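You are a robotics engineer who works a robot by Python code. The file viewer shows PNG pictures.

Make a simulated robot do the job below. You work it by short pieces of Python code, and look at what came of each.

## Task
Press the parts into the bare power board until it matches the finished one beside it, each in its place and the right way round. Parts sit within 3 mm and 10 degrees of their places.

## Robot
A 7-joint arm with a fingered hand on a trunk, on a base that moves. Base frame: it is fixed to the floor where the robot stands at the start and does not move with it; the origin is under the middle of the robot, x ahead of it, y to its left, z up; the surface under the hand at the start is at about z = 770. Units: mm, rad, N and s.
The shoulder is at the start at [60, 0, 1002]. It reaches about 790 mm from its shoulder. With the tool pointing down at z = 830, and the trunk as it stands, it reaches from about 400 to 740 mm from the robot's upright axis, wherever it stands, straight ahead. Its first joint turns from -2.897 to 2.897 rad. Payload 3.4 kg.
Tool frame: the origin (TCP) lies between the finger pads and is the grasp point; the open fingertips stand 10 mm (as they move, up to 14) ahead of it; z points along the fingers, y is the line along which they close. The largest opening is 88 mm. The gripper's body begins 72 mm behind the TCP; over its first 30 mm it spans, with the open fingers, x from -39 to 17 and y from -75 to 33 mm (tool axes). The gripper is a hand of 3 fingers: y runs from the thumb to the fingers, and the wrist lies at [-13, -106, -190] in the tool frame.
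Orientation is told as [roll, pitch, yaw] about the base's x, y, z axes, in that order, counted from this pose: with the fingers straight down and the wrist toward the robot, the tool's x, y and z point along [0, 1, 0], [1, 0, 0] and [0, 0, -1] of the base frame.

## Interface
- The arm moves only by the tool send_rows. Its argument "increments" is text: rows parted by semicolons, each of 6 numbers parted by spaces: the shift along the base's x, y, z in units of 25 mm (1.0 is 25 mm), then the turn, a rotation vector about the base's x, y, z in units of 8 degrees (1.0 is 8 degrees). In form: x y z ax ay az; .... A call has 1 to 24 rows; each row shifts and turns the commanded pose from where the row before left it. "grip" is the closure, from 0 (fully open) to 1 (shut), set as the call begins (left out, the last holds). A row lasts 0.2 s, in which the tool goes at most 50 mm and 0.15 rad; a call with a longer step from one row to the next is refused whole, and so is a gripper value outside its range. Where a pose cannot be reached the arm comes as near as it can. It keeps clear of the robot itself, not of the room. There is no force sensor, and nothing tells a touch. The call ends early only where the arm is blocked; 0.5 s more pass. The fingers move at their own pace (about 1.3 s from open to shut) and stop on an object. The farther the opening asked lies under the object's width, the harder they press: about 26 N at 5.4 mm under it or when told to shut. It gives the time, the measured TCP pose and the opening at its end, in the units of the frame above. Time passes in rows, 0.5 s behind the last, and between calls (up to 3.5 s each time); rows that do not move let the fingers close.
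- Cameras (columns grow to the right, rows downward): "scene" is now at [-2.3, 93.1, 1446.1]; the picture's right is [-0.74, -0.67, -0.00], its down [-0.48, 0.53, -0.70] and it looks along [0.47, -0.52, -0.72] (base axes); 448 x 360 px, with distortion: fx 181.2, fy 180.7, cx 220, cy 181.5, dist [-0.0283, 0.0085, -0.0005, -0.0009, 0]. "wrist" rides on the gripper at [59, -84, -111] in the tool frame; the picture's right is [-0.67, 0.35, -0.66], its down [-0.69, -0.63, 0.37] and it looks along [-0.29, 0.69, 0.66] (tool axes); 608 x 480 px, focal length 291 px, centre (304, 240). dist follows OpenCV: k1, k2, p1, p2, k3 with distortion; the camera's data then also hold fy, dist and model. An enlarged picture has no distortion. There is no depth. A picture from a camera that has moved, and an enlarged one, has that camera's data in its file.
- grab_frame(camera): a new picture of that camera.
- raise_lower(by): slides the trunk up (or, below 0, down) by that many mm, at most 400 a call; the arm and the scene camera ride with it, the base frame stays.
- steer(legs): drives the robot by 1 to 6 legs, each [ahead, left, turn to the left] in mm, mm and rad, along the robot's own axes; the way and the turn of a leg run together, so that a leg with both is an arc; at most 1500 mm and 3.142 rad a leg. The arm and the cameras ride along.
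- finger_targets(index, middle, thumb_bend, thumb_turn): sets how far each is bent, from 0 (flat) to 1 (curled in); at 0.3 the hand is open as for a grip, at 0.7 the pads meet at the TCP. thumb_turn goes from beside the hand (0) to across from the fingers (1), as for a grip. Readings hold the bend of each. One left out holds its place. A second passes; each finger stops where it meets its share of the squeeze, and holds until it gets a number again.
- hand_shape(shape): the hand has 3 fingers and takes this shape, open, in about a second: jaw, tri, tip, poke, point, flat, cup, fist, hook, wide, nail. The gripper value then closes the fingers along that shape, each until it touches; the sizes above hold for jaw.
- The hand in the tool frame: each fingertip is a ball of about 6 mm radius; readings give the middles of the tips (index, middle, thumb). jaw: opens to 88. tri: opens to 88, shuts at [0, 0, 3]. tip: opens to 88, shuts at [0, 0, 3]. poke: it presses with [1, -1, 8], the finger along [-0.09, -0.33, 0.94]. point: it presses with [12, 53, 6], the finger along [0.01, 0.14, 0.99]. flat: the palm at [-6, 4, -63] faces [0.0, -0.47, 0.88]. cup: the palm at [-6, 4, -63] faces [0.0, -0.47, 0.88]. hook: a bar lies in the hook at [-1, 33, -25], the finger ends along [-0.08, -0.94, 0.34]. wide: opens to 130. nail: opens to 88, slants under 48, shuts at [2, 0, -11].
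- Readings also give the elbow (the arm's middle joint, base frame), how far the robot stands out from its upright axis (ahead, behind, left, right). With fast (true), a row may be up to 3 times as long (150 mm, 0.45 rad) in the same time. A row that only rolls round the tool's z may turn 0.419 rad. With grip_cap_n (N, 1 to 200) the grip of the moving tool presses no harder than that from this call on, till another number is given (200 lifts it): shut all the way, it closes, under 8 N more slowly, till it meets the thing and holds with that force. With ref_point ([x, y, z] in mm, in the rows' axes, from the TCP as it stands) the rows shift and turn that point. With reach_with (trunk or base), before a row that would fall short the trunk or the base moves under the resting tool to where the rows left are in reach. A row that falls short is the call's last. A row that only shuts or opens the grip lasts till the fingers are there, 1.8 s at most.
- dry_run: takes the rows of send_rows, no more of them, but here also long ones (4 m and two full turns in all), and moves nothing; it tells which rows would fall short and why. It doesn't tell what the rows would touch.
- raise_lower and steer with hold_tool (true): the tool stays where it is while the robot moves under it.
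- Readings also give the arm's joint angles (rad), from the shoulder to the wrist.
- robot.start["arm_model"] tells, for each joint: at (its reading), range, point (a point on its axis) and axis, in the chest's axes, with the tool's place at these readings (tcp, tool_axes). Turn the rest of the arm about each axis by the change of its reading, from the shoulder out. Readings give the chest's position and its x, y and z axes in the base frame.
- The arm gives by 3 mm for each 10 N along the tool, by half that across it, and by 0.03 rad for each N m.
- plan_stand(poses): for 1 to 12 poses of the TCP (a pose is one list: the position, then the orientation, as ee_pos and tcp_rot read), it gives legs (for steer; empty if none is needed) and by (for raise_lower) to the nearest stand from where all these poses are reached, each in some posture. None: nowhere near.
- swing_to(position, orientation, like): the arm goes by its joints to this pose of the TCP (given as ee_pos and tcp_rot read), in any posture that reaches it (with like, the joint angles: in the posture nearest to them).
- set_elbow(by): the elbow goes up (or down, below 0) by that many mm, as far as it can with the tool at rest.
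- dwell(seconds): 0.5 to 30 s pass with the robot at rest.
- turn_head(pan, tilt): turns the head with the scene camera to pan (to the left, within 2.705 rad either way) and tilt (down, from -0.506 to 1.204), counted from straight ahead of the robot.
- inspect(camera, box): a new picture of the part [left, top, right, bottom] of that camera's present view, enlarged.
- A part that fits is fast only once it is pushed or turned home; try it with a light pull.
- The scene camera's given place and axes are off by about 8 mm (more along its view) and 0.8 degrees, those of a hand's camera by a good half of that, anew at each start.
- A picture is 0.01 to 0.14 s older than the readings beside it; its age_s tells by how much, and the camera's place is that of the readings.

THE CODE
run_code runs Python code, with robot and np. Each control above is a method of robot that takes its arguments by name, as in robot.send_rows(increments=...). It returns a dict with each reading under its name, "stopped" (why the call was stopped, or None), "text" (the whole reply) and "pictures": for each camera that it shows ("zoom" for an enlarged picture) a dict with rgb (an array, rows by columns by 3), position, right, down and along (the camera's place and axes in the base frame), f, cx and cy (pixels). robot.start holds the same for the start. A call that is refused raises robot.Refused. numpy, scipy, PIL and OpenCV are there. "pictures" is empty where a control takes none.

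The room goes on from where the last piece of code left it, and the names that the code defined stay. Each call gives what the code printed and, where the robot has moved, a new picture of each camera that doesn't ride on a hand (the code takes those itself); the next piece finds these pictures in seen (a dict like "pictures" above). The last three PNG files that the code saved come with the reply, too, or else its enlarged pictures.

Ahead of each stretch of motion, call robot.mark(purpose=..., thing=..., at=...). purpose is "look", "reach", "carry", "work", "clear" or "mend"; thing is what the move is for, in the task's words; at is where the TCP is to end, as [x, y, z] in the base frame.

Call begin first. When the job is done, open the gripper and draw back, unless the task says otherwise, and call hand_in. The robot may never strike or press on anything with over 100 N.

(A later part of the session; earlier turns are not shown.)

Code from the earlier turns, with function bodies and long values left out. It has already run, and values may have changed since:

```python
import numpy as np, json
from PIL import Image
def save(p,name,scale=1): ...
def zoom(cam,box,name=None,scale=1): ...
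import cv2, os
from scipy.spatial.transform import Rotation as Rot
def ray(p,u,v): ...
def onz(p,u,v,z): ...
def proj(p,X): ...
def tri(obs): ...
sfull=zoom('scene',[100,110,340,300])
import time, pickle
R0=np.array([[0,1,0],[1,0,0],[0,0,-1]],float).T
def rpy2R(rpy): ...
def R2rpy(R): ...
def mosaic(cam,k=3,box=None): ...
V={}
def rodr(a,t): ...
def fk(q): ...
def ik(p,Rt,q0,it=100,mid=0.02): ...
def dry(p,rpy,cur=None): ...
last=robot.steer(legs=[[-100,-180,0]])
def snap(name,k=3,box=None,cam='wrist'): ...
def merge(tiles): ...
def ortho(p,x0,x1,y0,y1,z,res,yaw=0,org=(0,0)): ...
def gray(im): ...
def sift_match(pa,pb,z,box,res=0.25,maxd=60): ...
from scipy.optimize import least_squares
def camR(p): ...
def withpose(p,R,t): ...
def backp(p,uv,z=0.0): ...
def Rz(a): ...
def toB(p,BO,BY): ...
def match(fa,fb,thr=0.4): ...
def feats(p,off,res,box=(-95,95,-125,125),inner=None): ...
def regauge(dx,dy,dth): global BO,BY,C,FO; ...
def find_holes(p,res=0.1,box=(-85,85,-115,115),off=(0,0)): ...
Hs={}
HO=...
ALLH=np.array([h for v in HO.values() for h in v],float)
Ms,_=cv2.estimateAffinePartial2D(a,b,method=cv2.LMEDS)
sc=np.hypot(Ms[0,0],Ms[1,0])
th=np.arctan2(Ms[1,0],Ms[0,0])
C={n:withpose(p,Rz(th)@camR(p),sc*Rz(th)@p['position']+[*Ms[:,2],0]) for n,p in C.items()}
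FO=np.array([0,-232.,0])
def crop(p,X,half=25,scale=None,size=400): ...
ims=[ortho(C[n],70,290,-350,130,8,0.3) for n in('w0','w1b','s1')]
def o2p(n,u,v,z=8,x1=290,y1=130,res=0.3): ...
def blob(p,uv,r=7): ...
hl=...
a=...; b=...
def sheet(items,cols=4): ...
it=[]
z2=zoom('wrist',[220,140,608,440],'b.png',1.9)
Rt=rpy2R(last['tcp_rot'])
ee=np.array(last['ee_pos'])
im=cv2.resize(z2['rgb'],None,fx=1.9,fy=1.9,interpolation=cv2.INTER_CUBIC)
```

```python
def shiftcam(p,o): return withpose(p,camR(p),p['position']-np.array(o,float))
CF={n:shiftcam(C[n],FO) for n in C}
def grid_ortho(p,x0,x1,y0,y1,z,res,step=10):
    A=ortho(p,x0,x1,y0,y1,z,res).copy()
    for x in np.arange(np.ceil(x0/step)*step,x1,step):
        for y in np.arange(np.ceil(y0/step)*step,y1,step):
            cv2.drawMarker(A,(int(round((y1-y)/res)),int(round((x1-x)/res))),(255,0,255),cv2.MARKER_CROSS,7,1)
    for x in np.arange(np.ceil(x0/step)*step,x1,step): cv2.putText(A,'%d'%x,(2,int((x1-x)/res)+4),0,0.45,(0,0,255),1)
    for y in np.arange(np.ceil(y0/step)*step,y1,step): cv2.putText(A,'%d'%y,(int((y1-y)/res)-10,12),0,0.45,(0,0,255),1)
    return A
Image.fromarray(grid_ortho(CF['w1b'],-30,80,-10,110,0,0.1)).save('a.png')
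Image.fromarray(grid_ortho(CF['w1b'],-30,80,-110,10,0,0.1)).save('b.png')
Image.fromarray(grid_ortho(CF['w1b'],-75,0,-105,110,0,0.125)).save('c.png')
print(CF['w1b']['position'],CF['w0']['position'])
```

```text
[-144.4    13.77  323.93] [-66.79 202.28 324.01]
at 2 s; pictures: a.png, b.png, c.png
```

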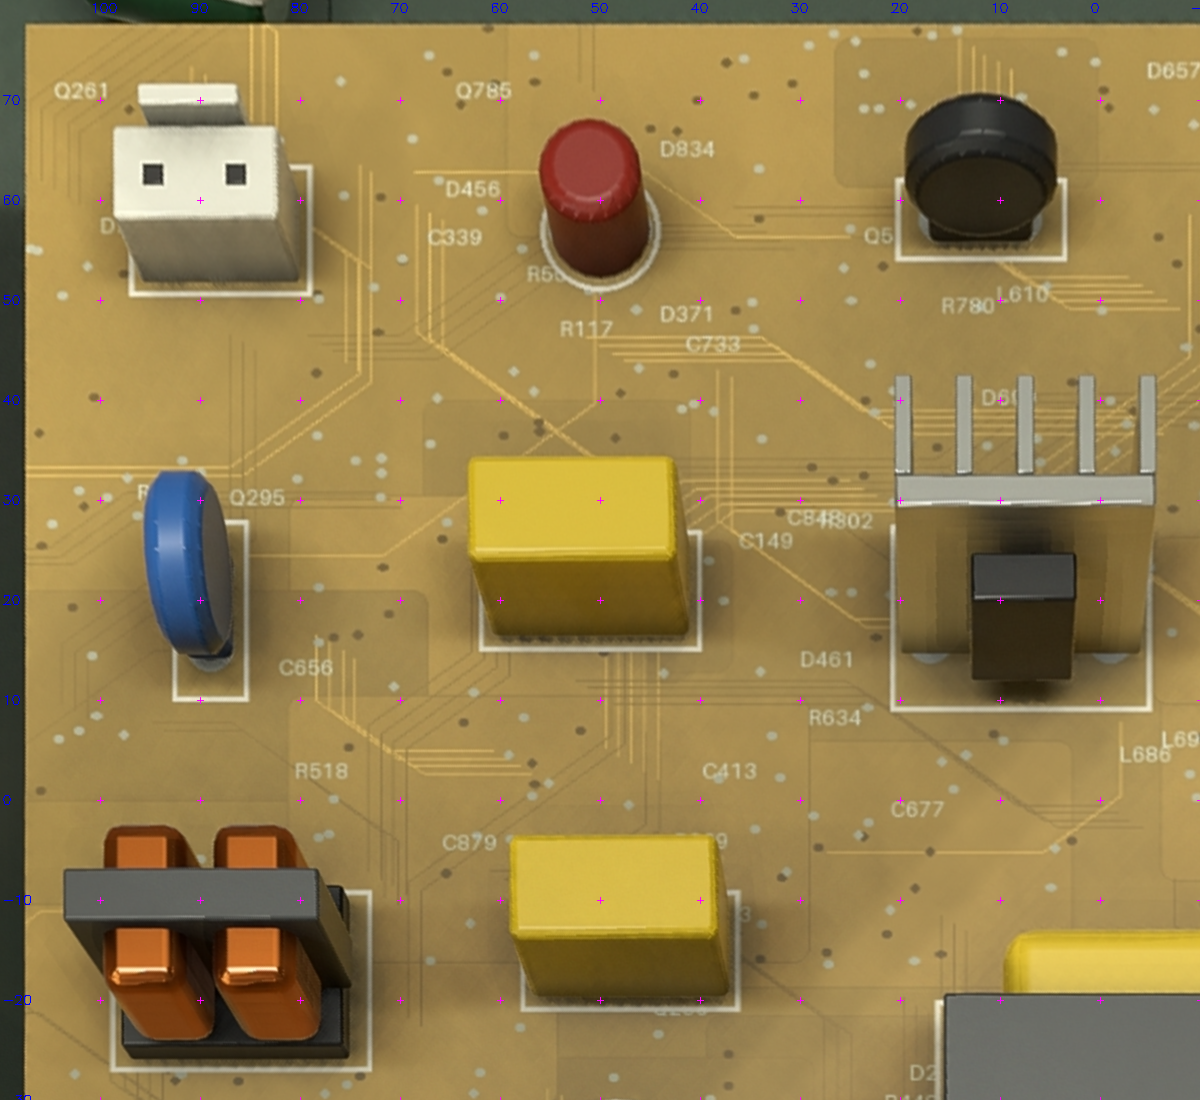

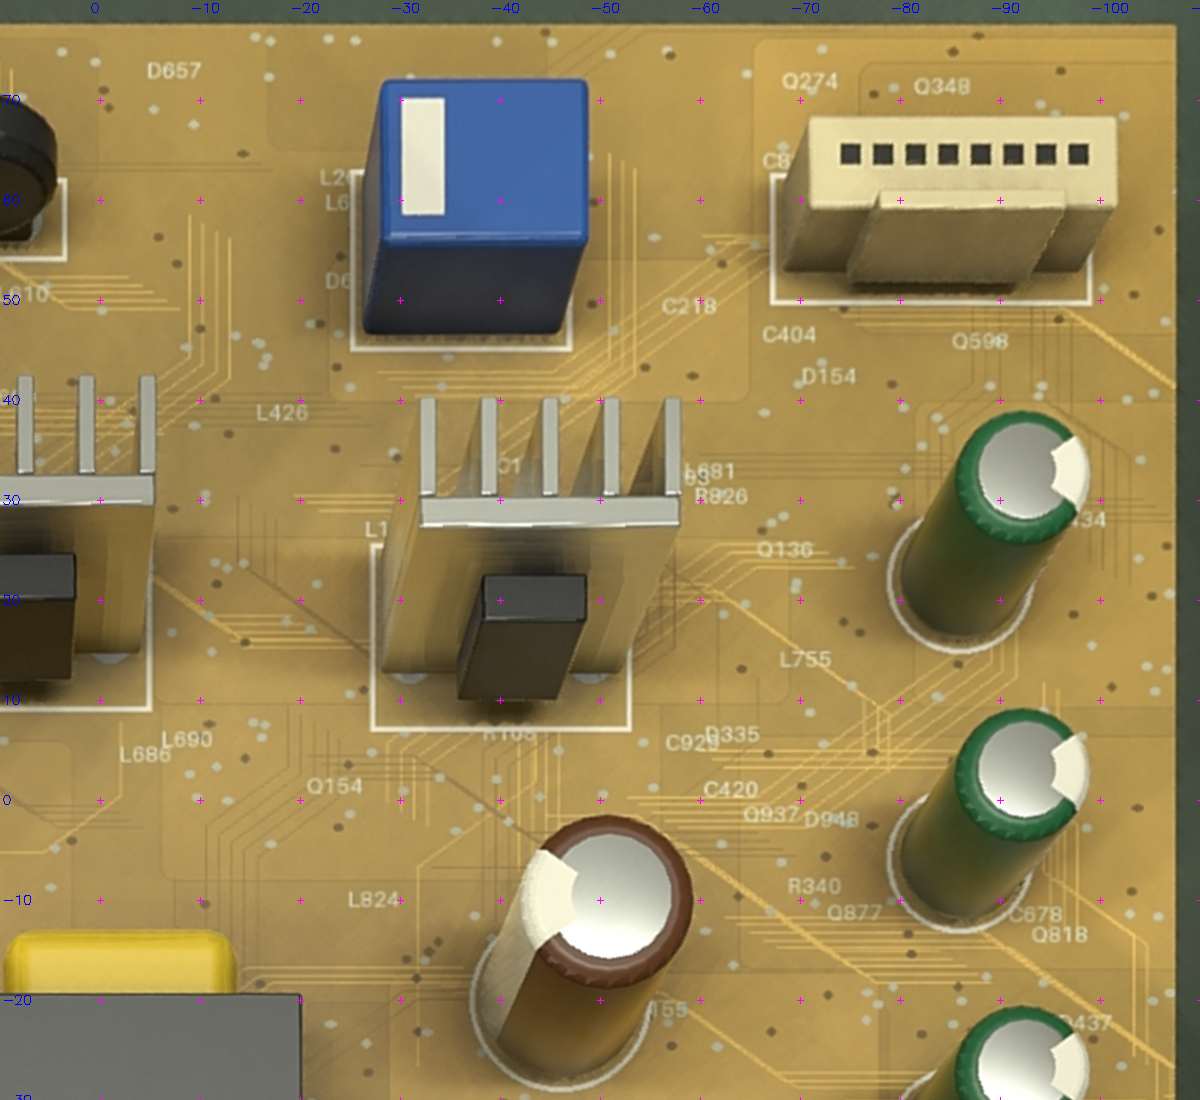

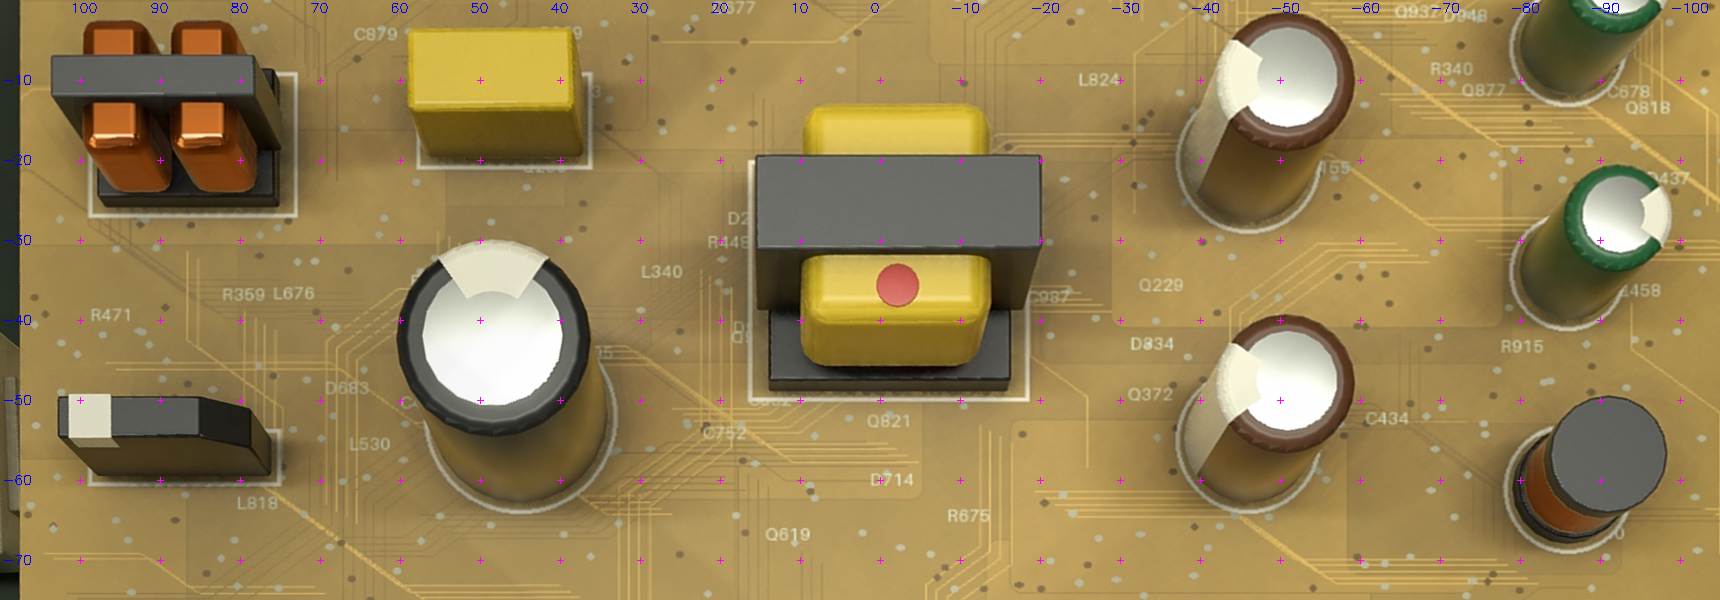

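```python
sf=robot.inspect(camera='scene',box=[0,165,150,285])['pictures']['zoom']
C['sf']=withpose(sf,camR(C['s1']),C['s1']['position'])
save(sf,'a.png',2.5)
wf=robot.inspect(camera='wrist',box=[0,0,608,480])['pictures']['zoom']
C['wf']=withpose(wf,camR(C['w1b']),C['w1b']['position'])
save(wf,'b.png',2)
C['sfull0']=withpose(sfull,camR(C['s0']),C['s0']['position'])
save(sfull,'c.png',2.5)
```

```text
at 2 s; pictures: a.png, b.png, c.png
```

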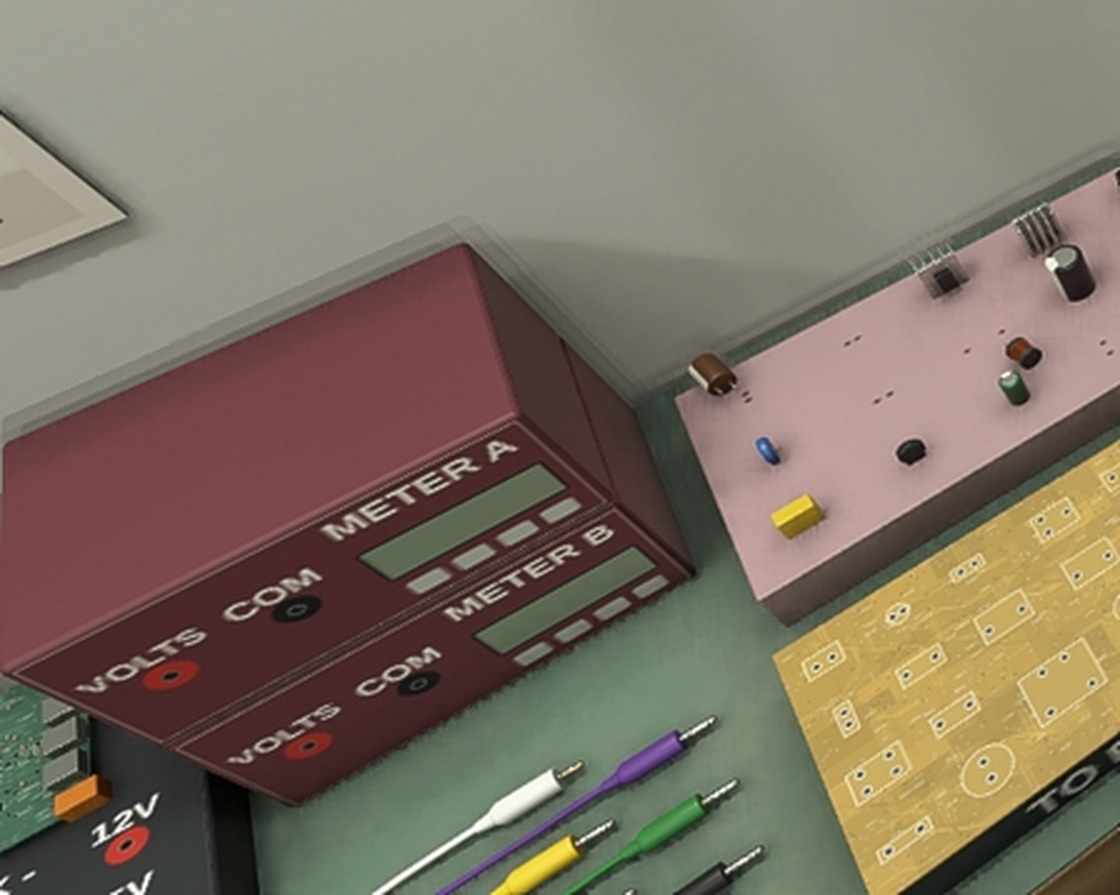

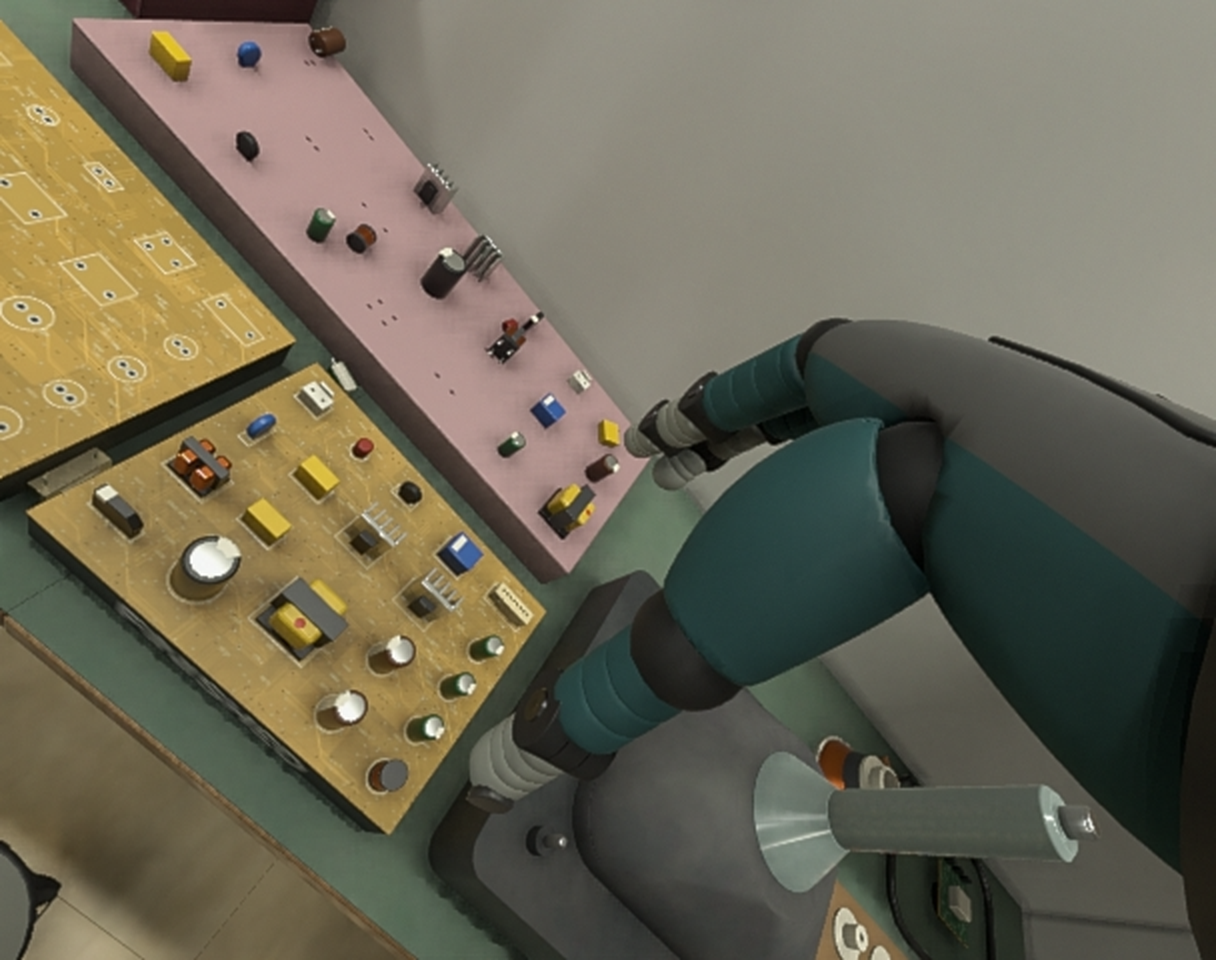

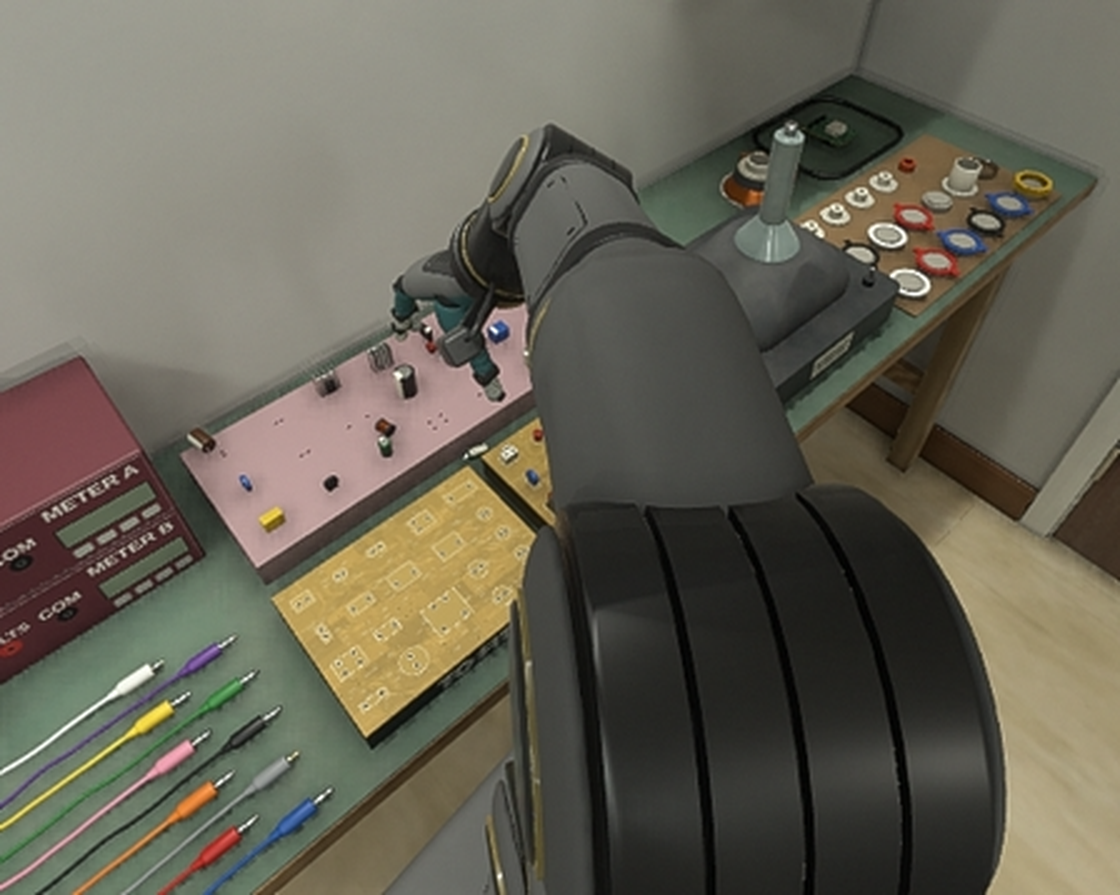

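```python
k=V['w0']['rgb'].shape[1]/1216
W0=lambda u,v:(C['w0'],u*k,v*k)
SF=lambda u,v:(C['sf'],u/2.5,v/2.5)
WF=lambda u,v:(C['wf'],u/2,v/2)
S0=lambda u,v:(C['sfull0'],u/2.5,v/2.5)
print('meter top front right',tri([W0(338,72),SF(517,415)]))
print('meter top back right',tri([W0(508,62),SF(468,244)]))
print('meter bottom front right',tri([W0(251,286),SF(695,575),WF(136,19)]))
print('meter bottom back right',tri([W0(405,229),SF(636,408),WF(311,20)]))
print('tube tip',tri([WF(1090,822),S0(791,126)]))
print('tube shoulder',tri([WF(800,820),S0(768,240)]))
ZB=-28
print('wall line',[backp(C['w0'],(u*k,v*k),ZB)[0] for u,v in((770,678),(1050,950),(560,430))])
print('bench front',[backp(C['wf'],(u/2,v/2),ZB)[0] for u,v in((5,615),(430,958))])
print('board bottom corner',[backp(C['wf'],(33/2,533/2),z)[0] for z in(-20,-25,-28)])
print('tube box',[backp(C['wf'],(u/2,v/2),ZB)[0] for u,v in((430,850),(597,585))])
print('leads',[backp(C['sf'],(u/2.5,v/2.5),ZB+4)[0] for u,v in((717,719),(737,782),(764,849))])
```

```text
meter top front right (array([176.38, 133.14, 137.78]), [0.23, 0.23])
meter top back right (array([312.75, 130.7 , 140.92]), [0.11, 0.11])
meter bottom front right (array([173.38, 131.51, -23.27]), [1.42, 0.41, 1.08])
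meter bottom back right (array([313.01, 128.37, -16.57]), [1.41, 2.05, 0.72])
tube tip (array([  37.03, -499.58,  242.78]), [0.16, 0.16])
tube shoulder (array([  20.7 , -475.35,  123.55]), [0.12, 0.12])
wall line [array([ 314.29, -399.49,  -28.  ]), array([  387.9, -1008.8,   -28. ]), array([313.94, -74.97, -28.  ])]
bench front [array([-104.16, -149.97,  -28.  ]), array([ -99.87, -407.4 ,  -28.  ])]
board bottom corner [array([ -77.65, -127.96,  -20.  ]), array([ -76.68, -126.65,  -25.  ]), array([ -76.09, -125.86,  -28.  ])]
tube box [array([ -64.48, -374.54,  -28.  ]), array([ 150.08, -373.17,  -28.  ])]
leads [array([ 80.08, 145.03, -24.  ]), array([ 39.92, 146.12, -24.  ]), array([ -1.87, 145.09, -24.  ])]
at 2 s; pictures: none, as the robot has not moved
```

```python
from scipy.spatial.transform import Slerp
from scipy.ndimage import gaussian_filter1d
def T(R,t):
    M=np.eye(4); M[:3,:3]=R; M[:3,3]=t; return M
inv=np.linalg.inv
def Tcam(p): return T(camR(p),p['position'])
def Tread(r): return T(rpy2R(r['tcp_rot']),r['ee_pos'])
def Tview(p): return T(rpy2R(p['rot']),p['ee'])
X0=inv(Tview(V['w1b']))@Tcam(V['w1b']); print(X0); print(inv(Tview(V['w0']))@Tcam(V['w0']))
HE=X0.copy()
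# board frame in the base frame, and camera turn on its mount, from the two views
dR=Rot.from_rotvec(np.radians([0.27,-0.14,0])).as_matrix()
HE[:3,:3]=(Tview(V['w1b'])[:3,:3]).T@Rz(-0.108)@dR@Rz(0.108)@camR(V['w1b'])
WB=Tview(V['w1b'])@HE@inv(Tcam(C['w1b'])); print(WB, Rot.from_matrix(WB[:3,:3]).as_rotvec()*1000)
def Ry(a): return rodr([0,1,0],a)
def Rx(a): return rodr([1,0,0],a)
def TR(yaw=0,roll=0,pitch=0):
    # yaw about the vertical; roll about the pinch axis (+ lifts the camera side); pitch about tool x
    return Rz(np.radians(yaw))@R0@Ry(np.radians(roll))@Rx(np.radians(pitch))
def here(): return inv(WB)@Tread(last)
def path_rows(start,wps,vmax=38,wmax=0.13,vend=None,blend=18,nmin=2):
    P=[start]+list(wps)
    pos=[];rv=[];Rs=[]
    for a,b in zip(P[:-1],P[1:]):
        L=np.linalg.norm(b[:3,3]-a[:3,3]); w=Rot.from_matrix(b[:3,:3]@a[:3,:3].T).as_rotvec()
        n=max(1,int(np.ceil(max(L,np.linalg.norm(w)*vmax/wmax)/1.0)))
        for s in np.arange(n)/n:
            pos.append(a[:3,3]+(b[:3,3]-a[:3,3])*s); Rs.append(Rot.from_matrix(Rot.from_rotvec(w*s).as_matrix()@a[:3,:3]).as_quat())
    pos.append(P[-1][:3,3]); Rs.append(Rot.from_matrix(P[-1][:3,:3]).as_quat())
    pos=np.array(pos);Q=np.array(Rs)
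    for i in range(1,len(Q)):
        if Q[i]@Q[i-1]<0: Q[i]*=-1
    if len(wps)>1 and blend>0:
        m=int(4*blend)
        def sm(A): return gaussian_filter1d(np.pad(A,((m,m),(0,0)),mode='reflect',reflect_type='odd'),blend/2,axis=0)[m:-m]
        p2,Q2=sm(pos),sm(Q); p2[0]=pos[0];p2[-1]=pos[-1];Q2[0]=Q[0];Q2[-1]=Q[-1]; pos,Q=p2,Q2
    N=len(pos)-1
    n=nmin
    while True:
        k=np.arange(n)+0.5; v=np.minimum(1,np.minimum(k/1.6,(n-k)/2.2)); v=v/v.sum()*N
        if v.max()<=vmax: break
        n+=1
    s=np.r_[0,np.cumsum(v)]; s[-1]=N
    pp=np.stack([np.interp(s,np.arange(N+1),pos[:,i]) for i in range(3)],1)
    qq=Rot.from_quat(np.stack([np.interp(s,np.arange(N+1),Q[:,i]) for i in range(4)],1)).as_matrix()
    return [T(R,p) for R,p in zip(qq,pp)]
def rows_text(Ts):
    Rw=WB[:3,:3]; rows=[]
    for a,b in zip(Ts[:-1],Ts[1:]):
        d=Rw@(b[:3,3]-a[:3,3])/25; w=Rw@Rot.from_matrix(b[:3,:3]@a[:3,:3].T).as_rotvec()/np.radians(8)
        rows.append(' '.join('%.5f'%v for v in np.r_[d,w]))
    return rows
def dryw(wps,start=None):
    return robot.dry_run(increments='; '.join(rows_text([here() if start is None else start]+list(wps))))['text'].split('\nfingertips')[0]
def show(r):
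    h=inv(WB)@Tread(r)
    print('t %.1f'%r['clock'],'stopped',r['stopped'],'| B',h[:3,3],'rpy',np.degrees(R2rpy(h[:3,:3])),'w',r['gripper_width'],'tips',r['fingertips'],'q',r['joint angles'],'trunk',r['chest position'][2])
LOG=[]
def go(wps,w=None,grip=None,start=None,cap=None,hold=0,**kw):
    global last,CMD
    Ts=path_rows(here() if start is None else start,wps,**kw); rows=rows_text(Ts)+['0 0 0 0 0 0']*hold
    if w is not None: grip=float(np.clip(1-w/88,0,1))
    nch=int(np.ceil(len(rows)/24)); per=int(np.ceil(len(rows)/nch))
    for i in range(0,len(rows),per):
        a=dict(increments='; '.join(rows[i:i+per]))
        if grip is not None: a['grip']=grip
        if cap is not None: a['grip_cap_n']=cap
        last=robot.send_rows(**a); LOG.append({k:v for k,v in last.items() if k!='pictures'})
        if last['stopped']: print('STOP',last['text']); break
    show(last); return last
def mark(purpose,thing,Tb): robot.mark(purpose=purpose,thing=thing,at=[float(round(v,1)) for v in (WB@Tb)[:3,3]])
print(here())
for nm,w in dict(xA=[T(TR(0),[140,70,60])],x2=[T(TR(0),[-15,47,14])],mov90=[T(TR(45),[100,0,100]),T(TR(90),[195,70,20])],hsB=[T(TR(0),[250,-116,28])],
   hs180=[T(TR(90),[14,-40,100]),T(TR(179),[14,-40,24])],hsm180=[T(TR(-90),[14,-40,100]),T(TR(-179),[14,-40,24])],far90=[T(TR(90),[250,-178,20])],farm90=[T(TR(-90),[250,-178,20])],
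   tr90=[T(TR(90),[140,-302,25])],br90=[T(TR(90),[195,-302,25])],brm90=[T(TR(-90),[195,-302,25])],bm90=[T(TR(-90),[-20,-46,22])],b90=[T(TR(90),[-55,-46,22])],d0=[T(TR(0),[-61,-86,15])],brm=[T(TR(-90),[-57,87,15])],c20=[T(TR(0),[250,-240,15])]).items():
    print(nm,dryw(w))
```

```text
[[  -0.67   -0.68   -0.29   59.32]
 [   0.35   -0.63    0.69  -85.29]
 [  -0.66    0.37    0.66 -110.24]
 [   0.      0.      0.      1.  ]]
[[  -0.67   -0.68   -0.29   61.17]
 [   0.35   -0.63    0.69  -83.35]
 [  -0.65    0.37    0.66 -110.48]
 [   0.      0.      0.      1.  ]]
[[  0.99   0.11  -0.   348.53]
 [ -0.11   0.99   0.   -90.77]
 [  0.    -0.     1.   777.41]
 [  0.     0.     0.     1.  ]] [  -0.29   -1.26 -110.72]
[[  -0.12    0.99   -0.    -52.85]
 [   0.99    0.12   -0.   -267.38]
 [  -0.     -0.     -1.    213.7 ]
 [   0.      0.      0.      1.  ]]
xA every row is in reach
x2 every row is in reach
mov90 would fall short: row 2 (row 2: the arm is stretched; short by 12.0 mm and 0.07 rad; no clear posture reaches the last pose from here; it does with the base 100.0 mm ahead and 0.0 to the left; it does with the tool turned by [0.332, -0.401, 0.0] rad about the base axes; with reach_with the robot looks for a place from which the rows are in reach)
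hsB every row is in reach
hs180 every row is in reach
hsm180 every row is in reach
far90 would fall short: row 1 (row 1: the arm is stretched; short by 73.0 mm and 0.279 rad; no clear posture reaches the last pose from here; it does with the base 200.0 mm ahead and 0.0 to the left; with reach_with the robot looks for a place from which the rows are in reach)
farm90 would fall short: row 1 (row 1: the arm is stretched; short by 31.0 mm and 0.14 rad; no clear posture reaches the last pose from here; it does with the base 100.0 mm ahead and 0.0 to the left; it does with the tool turned by [-0.052, -0.524, 0.0] rad about the base axes; with reach_with the robot looks for a place from which the rows are in reach)
tr90 would fall short: row 1 (row 1: the arm is stretched; short by 18.0 mm and 0.105 rad; no clear posture reaches the last pose from here; it does with the base 100.0 mm ahead and 0.0 to the left; it does with the tool turned by [-0.052, -0.524, 0.0] rad about the base axes; with reach_with the robot looks for a place from which the rows are in reach)
br90 would fall short: row 1 (row 1: the arm is stretched; short by 59.0 mm and 0.262 rad; no clear posture reaches the last pose from here; it does with the base 200.0 mm ahead and 0.0 to the left; with reach_with the robot looks for a place from which the rows are in reach)
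brm90 every row is in reach
bm90 every row is in reach
b90 every row is in reach
d0 would fall short: row 1 (row 1: joint 4 at its end (1 is at the shoulder); short by 124.0 mm and 0.052 rad; the last pose is in reach with the trunk moved by 100.0 mm; with reach_with the robot looks for a place from which the rows are in reach)
brm every row is in reach
c20 every row is in reach
at 2 s; pictures: scene
```

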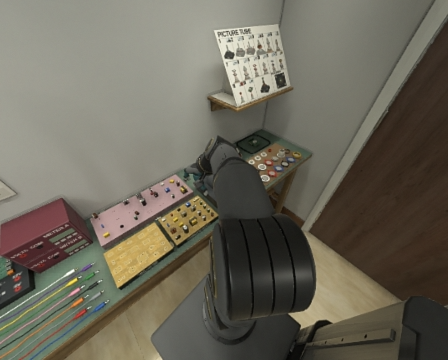

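```python
G=T(TR(0),[141.5,71.5,52])
mark('reach','yellow box capacitor on the foam',T(TR(0),[140,72,18]))
go([T(TR(0),[110,40,110]),G],w=26,blend=40)
p=snap('p1',3,[0,60,456,480])
print(inv(Tview(p))@Tcam(p))
save(p,'a.png')
z=zoom('scene',[85,150,185,260],'b.png',2.4)
```

```text
t 5.9 stopped None | B [139.89  71.45  51.93] rpy [-0.1   0.24  0.04] w 26.8 tips [[5.3, 18.6, 3.0], [-8.5, 19.1, 3.4], [0.1, -19.9, 2.5]] q [-0.129, 0.679, 0.248, 1.576, -0.981, 0.469, 1.19] trunk 1001.8
[[  -0.67   -0.68   -0.29   59.9 ]
 [   0.35   -0.63    0.69  -84.54]
 [  -0.66    0.37    0.66 -110.87]
 [   0.      0.      0.      1.  ]]
at 6 s; pictures: scene, a.png, b.png
```

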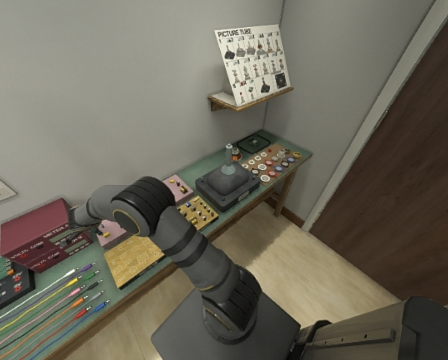

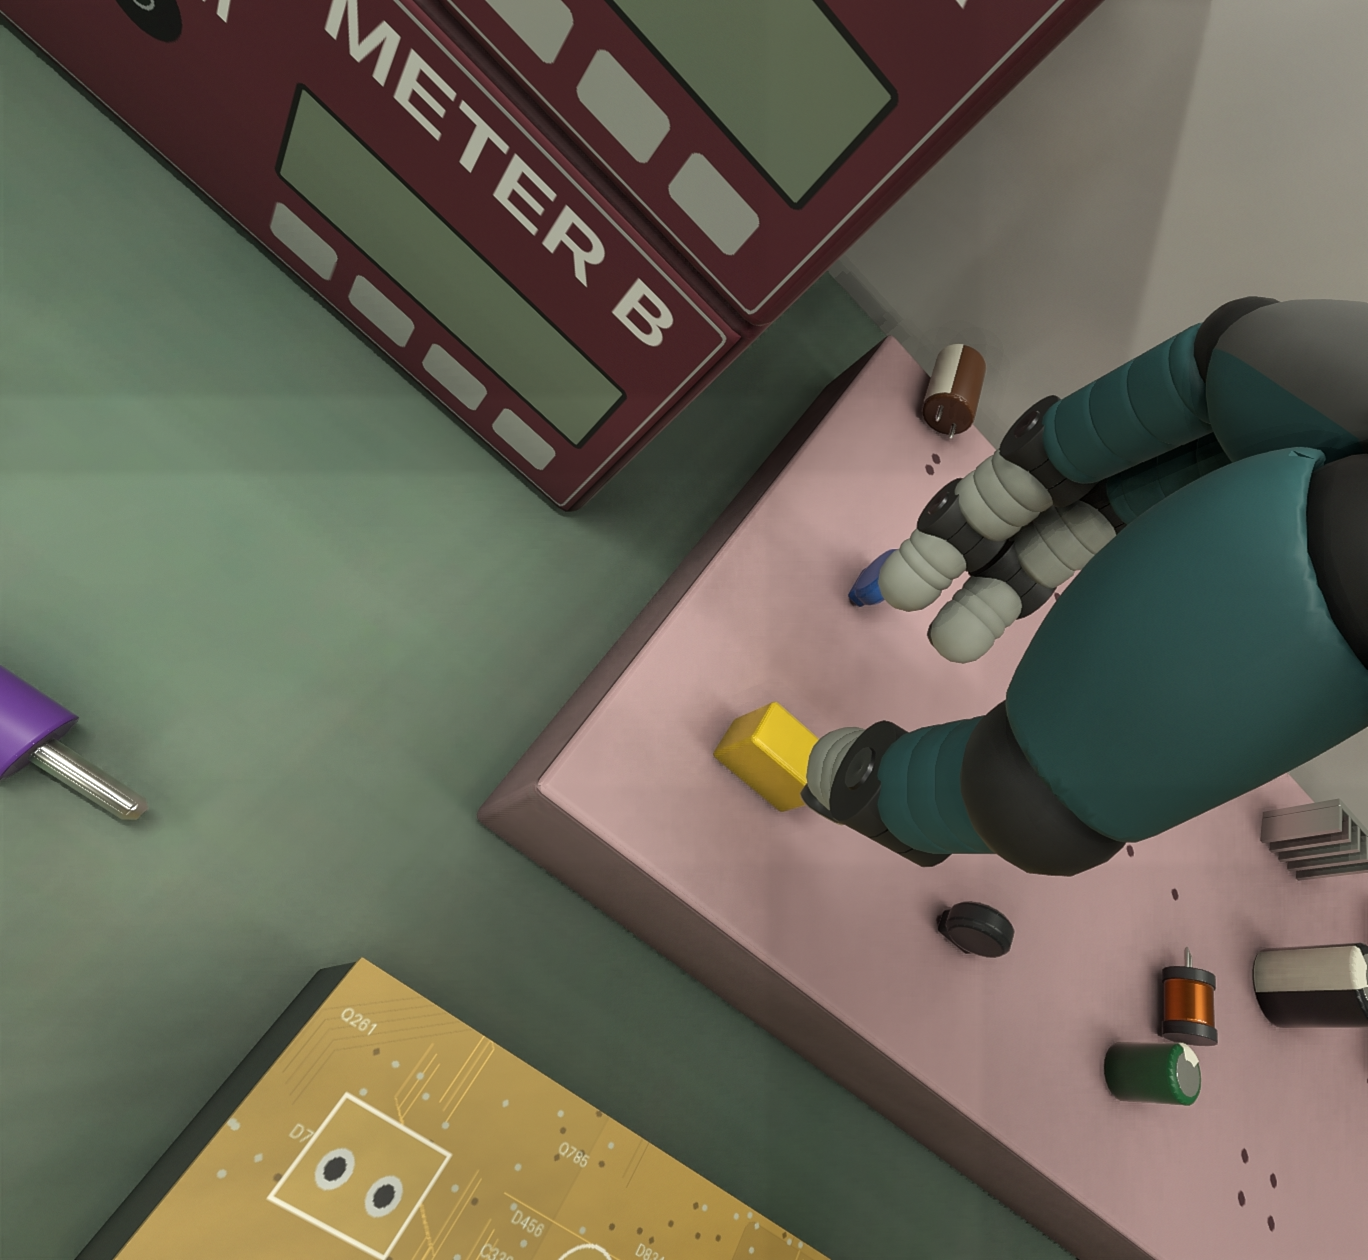

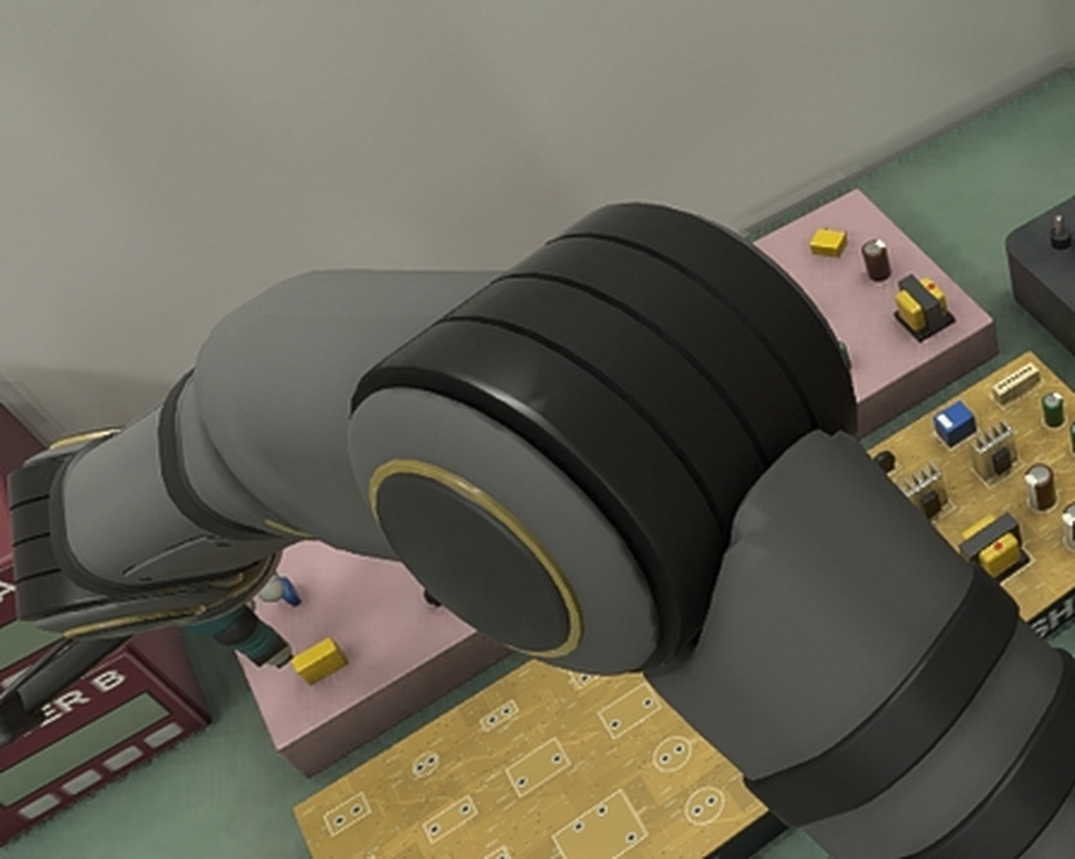

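```python
RES=0.15; RB=(-78,78,-108,108)
def hp(im):
    g=np.log(im.astype(np.float32).mean(2)+20); return (cv2.GaussianBlur(g,(0,0),0.9)-cv2.GaussianBlur(g,(0,0),8))
def validmask(p,off=(0,0)):
    q=dict(p); q['rgb']=np.full(p['rgb'].shape[:2],255,np.uint8)
    return cv2.erode((ortho(q,*RB,0,RES,org=off)>250).astype(np.uint8),np.ones((9,9),np.uint8))>0
def boardmask(A):
    hsv=cv2.cvtColor(cv2.GaussianBlur(A,(0,0),5),cv2.COLOR_RGB2HSV)
    return (hsv[...,0]>=18)&(hsv[...,0]<=25)&(hsv[...,1]>50)&(hsv[...,1]<175)&(hsv[...,2]>120)
REFS=[]
def addref(p,off=(0,0),mask=None):
    A=ortho(p,*RB,0,RES,org=off); m=validmask(p,off)
    if mask is not None: m&=mask
    REFS.append((hp(A),m,A))
gx=RB[1]-np.arange(int(round((RB[1]-RB[0])/RES)))*RES; gy=RB[3]-np.arange(int(round((RB[3]-RB[2])/RES)))*RES
addref(C['w0'])
GX,GY=np.meshgrid(RB[1]-np.arange(REFS[0][0].shape[0])*RES,RB[3]-np.arange(REFS[0][0].shape[1])*RES,indexing='ij')
mk=np.ones(GX.shape,bool)
for x0,x1,y0,y1 in[(-28,-1,72,105),(-62,-48,73,104),(-66,-28,31,62),(-22,-2,35,60),(-51,-11,-21,18),(9,35,84,97)]: mk&=~((GX>x0)&(GX<x1)&(GY>y0)&(GY<y1))
addref(C['w1b'],FO[:2],mk&~REFS[0][1]|mk&(GY>10)&(GX<5))
FH=np.array([(250,11),(250,5),(195,11.75),(195,4.25),(195,-43),(195,-65),(145,-109),(145,-123),(135,-109),(135,-123),(140,-170.5),(140,-185.5),(252.75,70),(247.25,70)],float)
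FH=np.c_[FH+[0.15,0],np.full(len(FH),5.)]
def pnp(p,P,U,sig,prior=None):
    R_,t_=camR(p),np.array(p['position'])
    def mk(x): return withpose(p,Rot.from_rotvec(x[:3]).as_matrix()@R_,t_+x[3:])
    def f(x):
        r=((proj(mk(x),P)-U)/sig[:,None]); n=np.linalg.norm(r,axis=1,keepdims=True); r=(r*np.sqrt(np.log1p(n*n/4)*4+1e-12)/(n+1e-9)).ravel()
        return np.r_[r,x[:3]/0.02,x[3:]/8]
    s=least_squares(lambda x:np.r_[((proj(mk(x),P)-U)/sig[:,None]).ravel(),x[:3]/0.02,x[3:]/8],np.zeros(6),loss='soft_l1',x_scale=[1e-3]*3+[0.2]*3)
    s=least_squares(f,s.x,x_scale=[1e-3]*3+[0.2]*3)
    q=mk(s.x); e=np.linalg.norm(proj(q,P)-U,axis=1)
    return q,e,np.linalg.inv(s.jac.T@s.jac)
def board_matches(p,srch,off=(0,0),hw=26,step=40):
    A=hp(ortho(p,*RB,0,RES,org=off)); vm=validmask(p,off); P=[];U=[]
    if vm.sum()<3000: return P,U
    s=int(srch/RES)
    Ap=np.pad(A,s); H_,W_=A.shape
    for i in range(hw+4,H_-hw-4,step):
        for j in range(hw+4,W_-hw-4,step):
            if not vm[i-hw:i+hw+1,j-hw:j+hw+1].all(): continue
            for R_,m,_ in REFS[::-1] if len(REFS)>2 else REFS:
                if m[i-hw:i+hw+1,j-hw:j+hw+1].all(): break
            else: continue
            t=R_[i-hw:i+hw+1,j-hw:j+hw+1]
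            if t.std()<0.012: continue
            S=cv2.matchTemplate(Ap[i-hw:i+hw+1+2*s,j-hw:j+hw+1+2*s],t,cv2.TM_CCOEFF_NORMED)
            a,b=np.unravel_index(S.argmax(),S.shape)
            if S[a,b]<0.72 or a in(0,2*s) or b in(0,2*s): continue
            ca=S[a-1,b]-2*S[a,b]+S[a+1,b]; cb=S[a,b-1]-2*S[a,b]+S[a,b+1]
            if ca>-0.02 or cb>-0.02: continue
            da=a-s+(S[a-1,b]-S[a+1,b])/(2*ca); db=b-s+(S[a,b-1]-S[a,b+1])/(2*cb)
            X=np.array([RB[1]-i*RES+off[0],RB[3]-j*RES+off[1],0]); P.append(X); U.append(proj(p,X-[da*RES,db*RES,0]))
    return P,U
def foam_matches(p,srch):
    P=[];U=[];r=0.15
    yy,xx=np.mgrid[-16:17,-16:17]*r; Tm=np.clip((np.hypot(xx,yy)-1.6)/0.5+0.5,0,1).astype(np.float32)
    for X in FH:
        uv=proj(p,X)
        if (X-p['position'])@p['along']<20 or not(15<uv[0]<p['rgb'].shape[1]-15 and 15<uv[1]<p['rgb'].shape[0]-15): continue
        n=int(srch/r)+16; A=ortho(p,-n*r-1e-6,n*r,-n*r-1e-6,n*r,X[2],r,org=X[:2]); S=cv2.matchTemplate(gray(A),Tm,cv2.TM_CCOEFF_NORMED)
        a,b=np.unravel_index(S.argmax(),S.shape)
        if S[a,b]<0.85 or a in(0,S.shape[0]-1) or b in(0,S.shape[1]-1): continue
        c=A[a+16,b+16].astype(float); c2=A[a+16,b].astype(float)
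        if not(c[0]>c[1]*1.1 and c2[0]>c2[1]*1.07 and c2[2]>0.65*c2[0]): continue
        da=a+16-n+(S[a-1,b]-S[a+1,b])/(2*(S[a-1,b]-2*S[a,b]+S[a+1,b])); db=b+16-n+(S[a,b-1]-S[a,b+1])/(2*(S[a,b-1]-2*S[a,b]+S[a,b+1]))
        P.append(X); U.append(proj(p,X-[da*r,db*r,0]))
    return P,U
def register(name,verbose=True,first=6):
    p=V[name]; Tc=inv(WB)@Tview(p)@HE; q=withpose(p,Tc[:3,:3],Tc[:3,3]); cov=None
    for srch in (first,2.5,1.2):
        P,U=board_matches(q,srch); nb=len(P)
        a,b=board_matches(q,srch,FO[:2],step=60); P+=a;U+=b; nf=len(a)
        a,b=foam_matches(q,min(srch,2.7)); P+=a;U+=b
        if len(P)<3: print('no matches'); C[name]=q; return q
        sig=np.full(len(P),0.25*p['f']/873+0.2)
        q,e,cov=pnp(q,np.array(P),np.array(U),sig)
    q['cov']=cov; q['n']=len(P); C[name]=q
    d=inv(Tc)@Tcam(q); Tt=Tcam(q)@inv(HE); Tr=inv(WB)@Tview(p)
    if verbose: print(name,'n',nb,nf,len(a),'err med %.2f'%np.median(e),'foam e',e[nb+nf:],'sd',np.sqrt(np.diag(cov))[3:],'\n  tool',Tt[:3,3],np.degrees(R2rpy(Tt[:3,:3])),'minus reading',Tt[:3,3]-Tr[:3,3],np.degrees(Rot.from_matrix(Tt[:3,:3]@Tr[:3,:3].T).as_rotvec()))
    return q
t0=time.time(); q=register('p1'); print(time.time()-t0)
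# fingertip balls seen close up
zt=zoom('wrist',[250,220,351,340])
im=cv2.resize(zt['rgb'],None,fx=2,fy=2,interpolation=cv2.INTER_CUBIC)
zt_t=withpose(zt,HE[:3,:3],HE[:3,3])
for t in last['fingertips']:
    t=np.array(t); uv=proj(zt_t,t)*2; d=(t-zt_t['position'])@zt_t['along']
    cv2.circle(im,tuple(int(a) for a in uv),int(6*zt['f']*2/d),(255,0,0),1); print(uv,6*zt['f']*2/d)
Image.fromarray(im).save('a.png')
```

```text
p1 n 29 0 8 err med 0.21 foam e [0.43 0.09 0.06 0.06 0.06 0.06 0.68 0.42] sd [0.14 0.08 0.15] 
  tool [139.71  72.73  53.09] [-0.08  0.28  0.14] minus reading [-0.18  1.28  1.16] [0.02 0.03 0.1 ]
2.950687885284424
[609.52 354.35] 86.08673163507281
[738.8  478.19] 83.75243733093006
[443.86 861.22] 102.25777873927925
at 6 s; pictures: a.png
```

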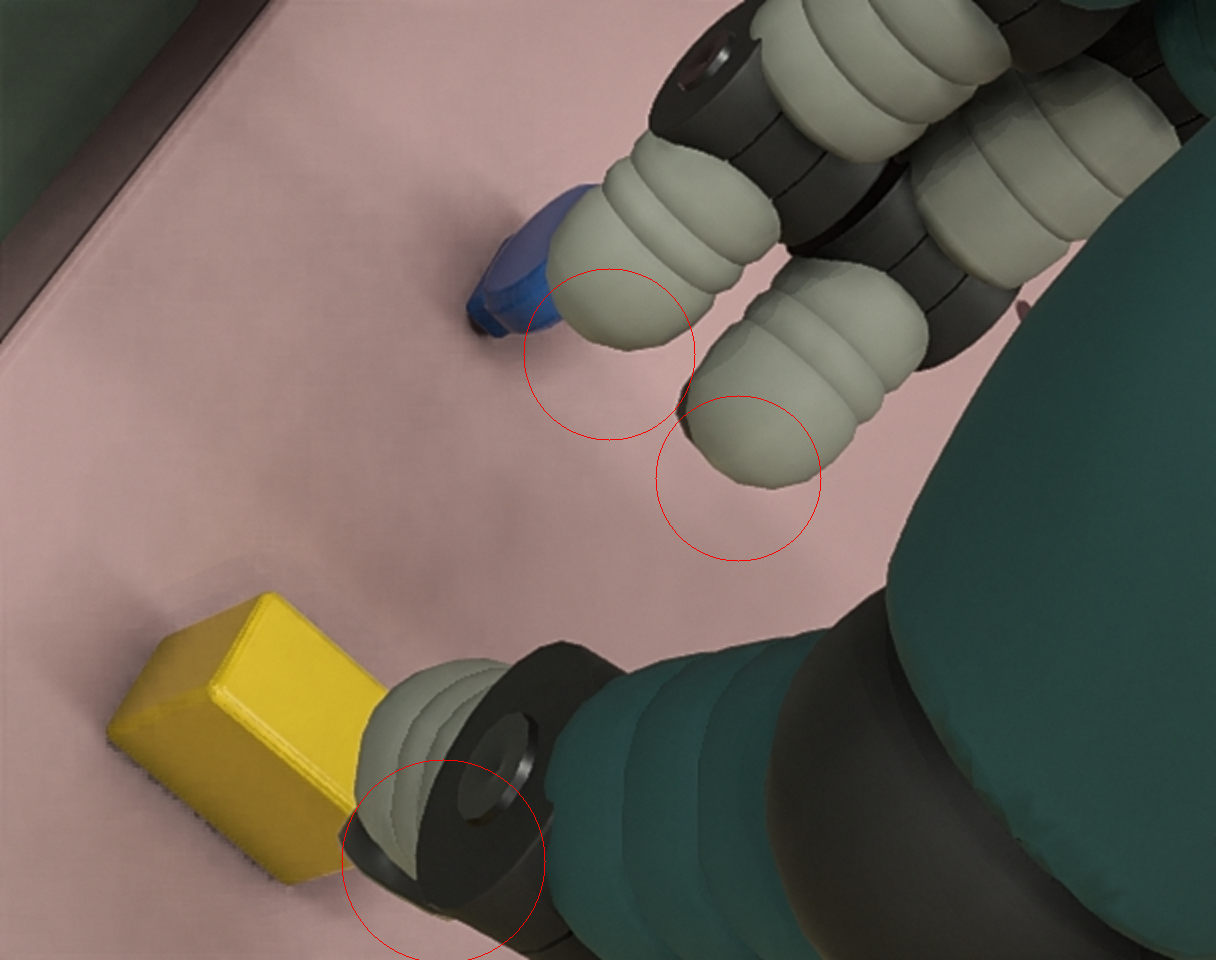

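```python
def toolcam(p): return withpose(p,HE[:3,:3],HE[:3,3])
tipsP=V['p1']['tips']; tipsO=V['w1']['tips']
ztip=zt
it=[]
for t in tipsO: it.append((crop(toolcam(V['w1']),t+[0,3,-4],16,size=500),'open'))
for t in tipsP: it.append((crop(toolcam(ztip),t+[0,3,-4],16,size=500),'26'))
TC=it
Image.fromarray(sheet(it,3)).save('a.png')
```

```text
at 6 s; pictures: a.png
```

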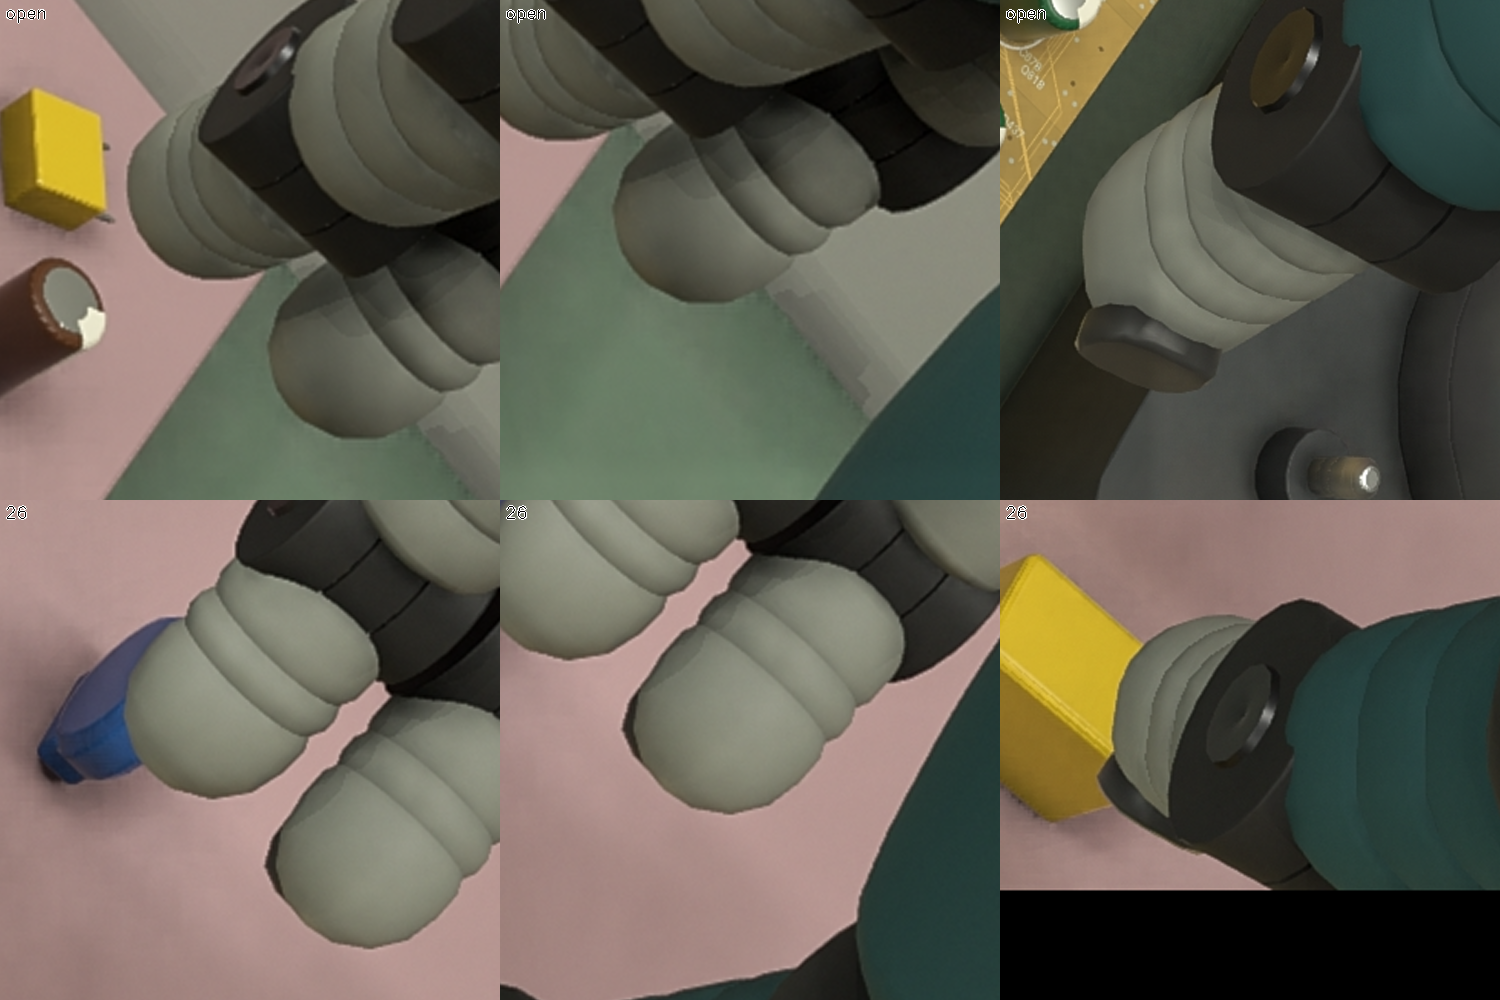

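```python
sil=[[(140,140),(129,170),(129,200),(145,240),(180,270),(215,279)],
     [(630,165),(614,205),(622,255),(660,292),(705,303),(750,293)],
     [(1100,178),(1086,208),(1083,250),(1090,295)],
     [(145,655),(126,700),(135,750),(170,785),(215,798),(265,784)],
     [(655,668),(635,715),(648,765),(685,801),(730,813),(778,799)],
     [(1150,634),(1128,658),(1114,710),(1118,755),(1140,790)]]
tips6=np.vstack([tipsO,tipsP])
def f(x):
    r=[]
    for k,(pts,t) in enumerate(zip(sil,tips6)):
        q=TC[k][0]
        for u,v in pts:
            o,d=ray(q,u-500*(k%3),v-500*(k//3)); w=t-(o+x[:3]); r.append(np.linalg.norm(w-(w@d)*d)-x[3+(k%3==2)])
    return np.r_[r,(x[3]-6)*2,(x[4]-6.6)*1]
s=least_squares(f,[0,-3,4,6,6.5]); print(s.x,HE[:3,:3].T@s.x[:3],s.fun, np.sqrt(np.diag(inv(s.jac.T@s.jac)))*0.15)
```

```text
[-4.86 -0.86  6.94  5.96  6.7 ] [-1.55  6.44  5.35] [ 0.26  0.07 -0.18 -0.49 -0.74 -0.85  0.41  1.    1.33  1.05  0.54 -0.03  0.71  0.77  0.55  0.53 -0.49 -0.29 -0.17 -0.24 -0.24 -0.27 -1.09 -0.58 -0.25  0.11
  0.41  0.53 -0.11 -0.2  -0.64 -0.68 -0.82 -0.09  0.1 ] [0.12 0.2  0.23 0.05 0.07]
at 6 s; pictures: none, as the robot has not moved
```

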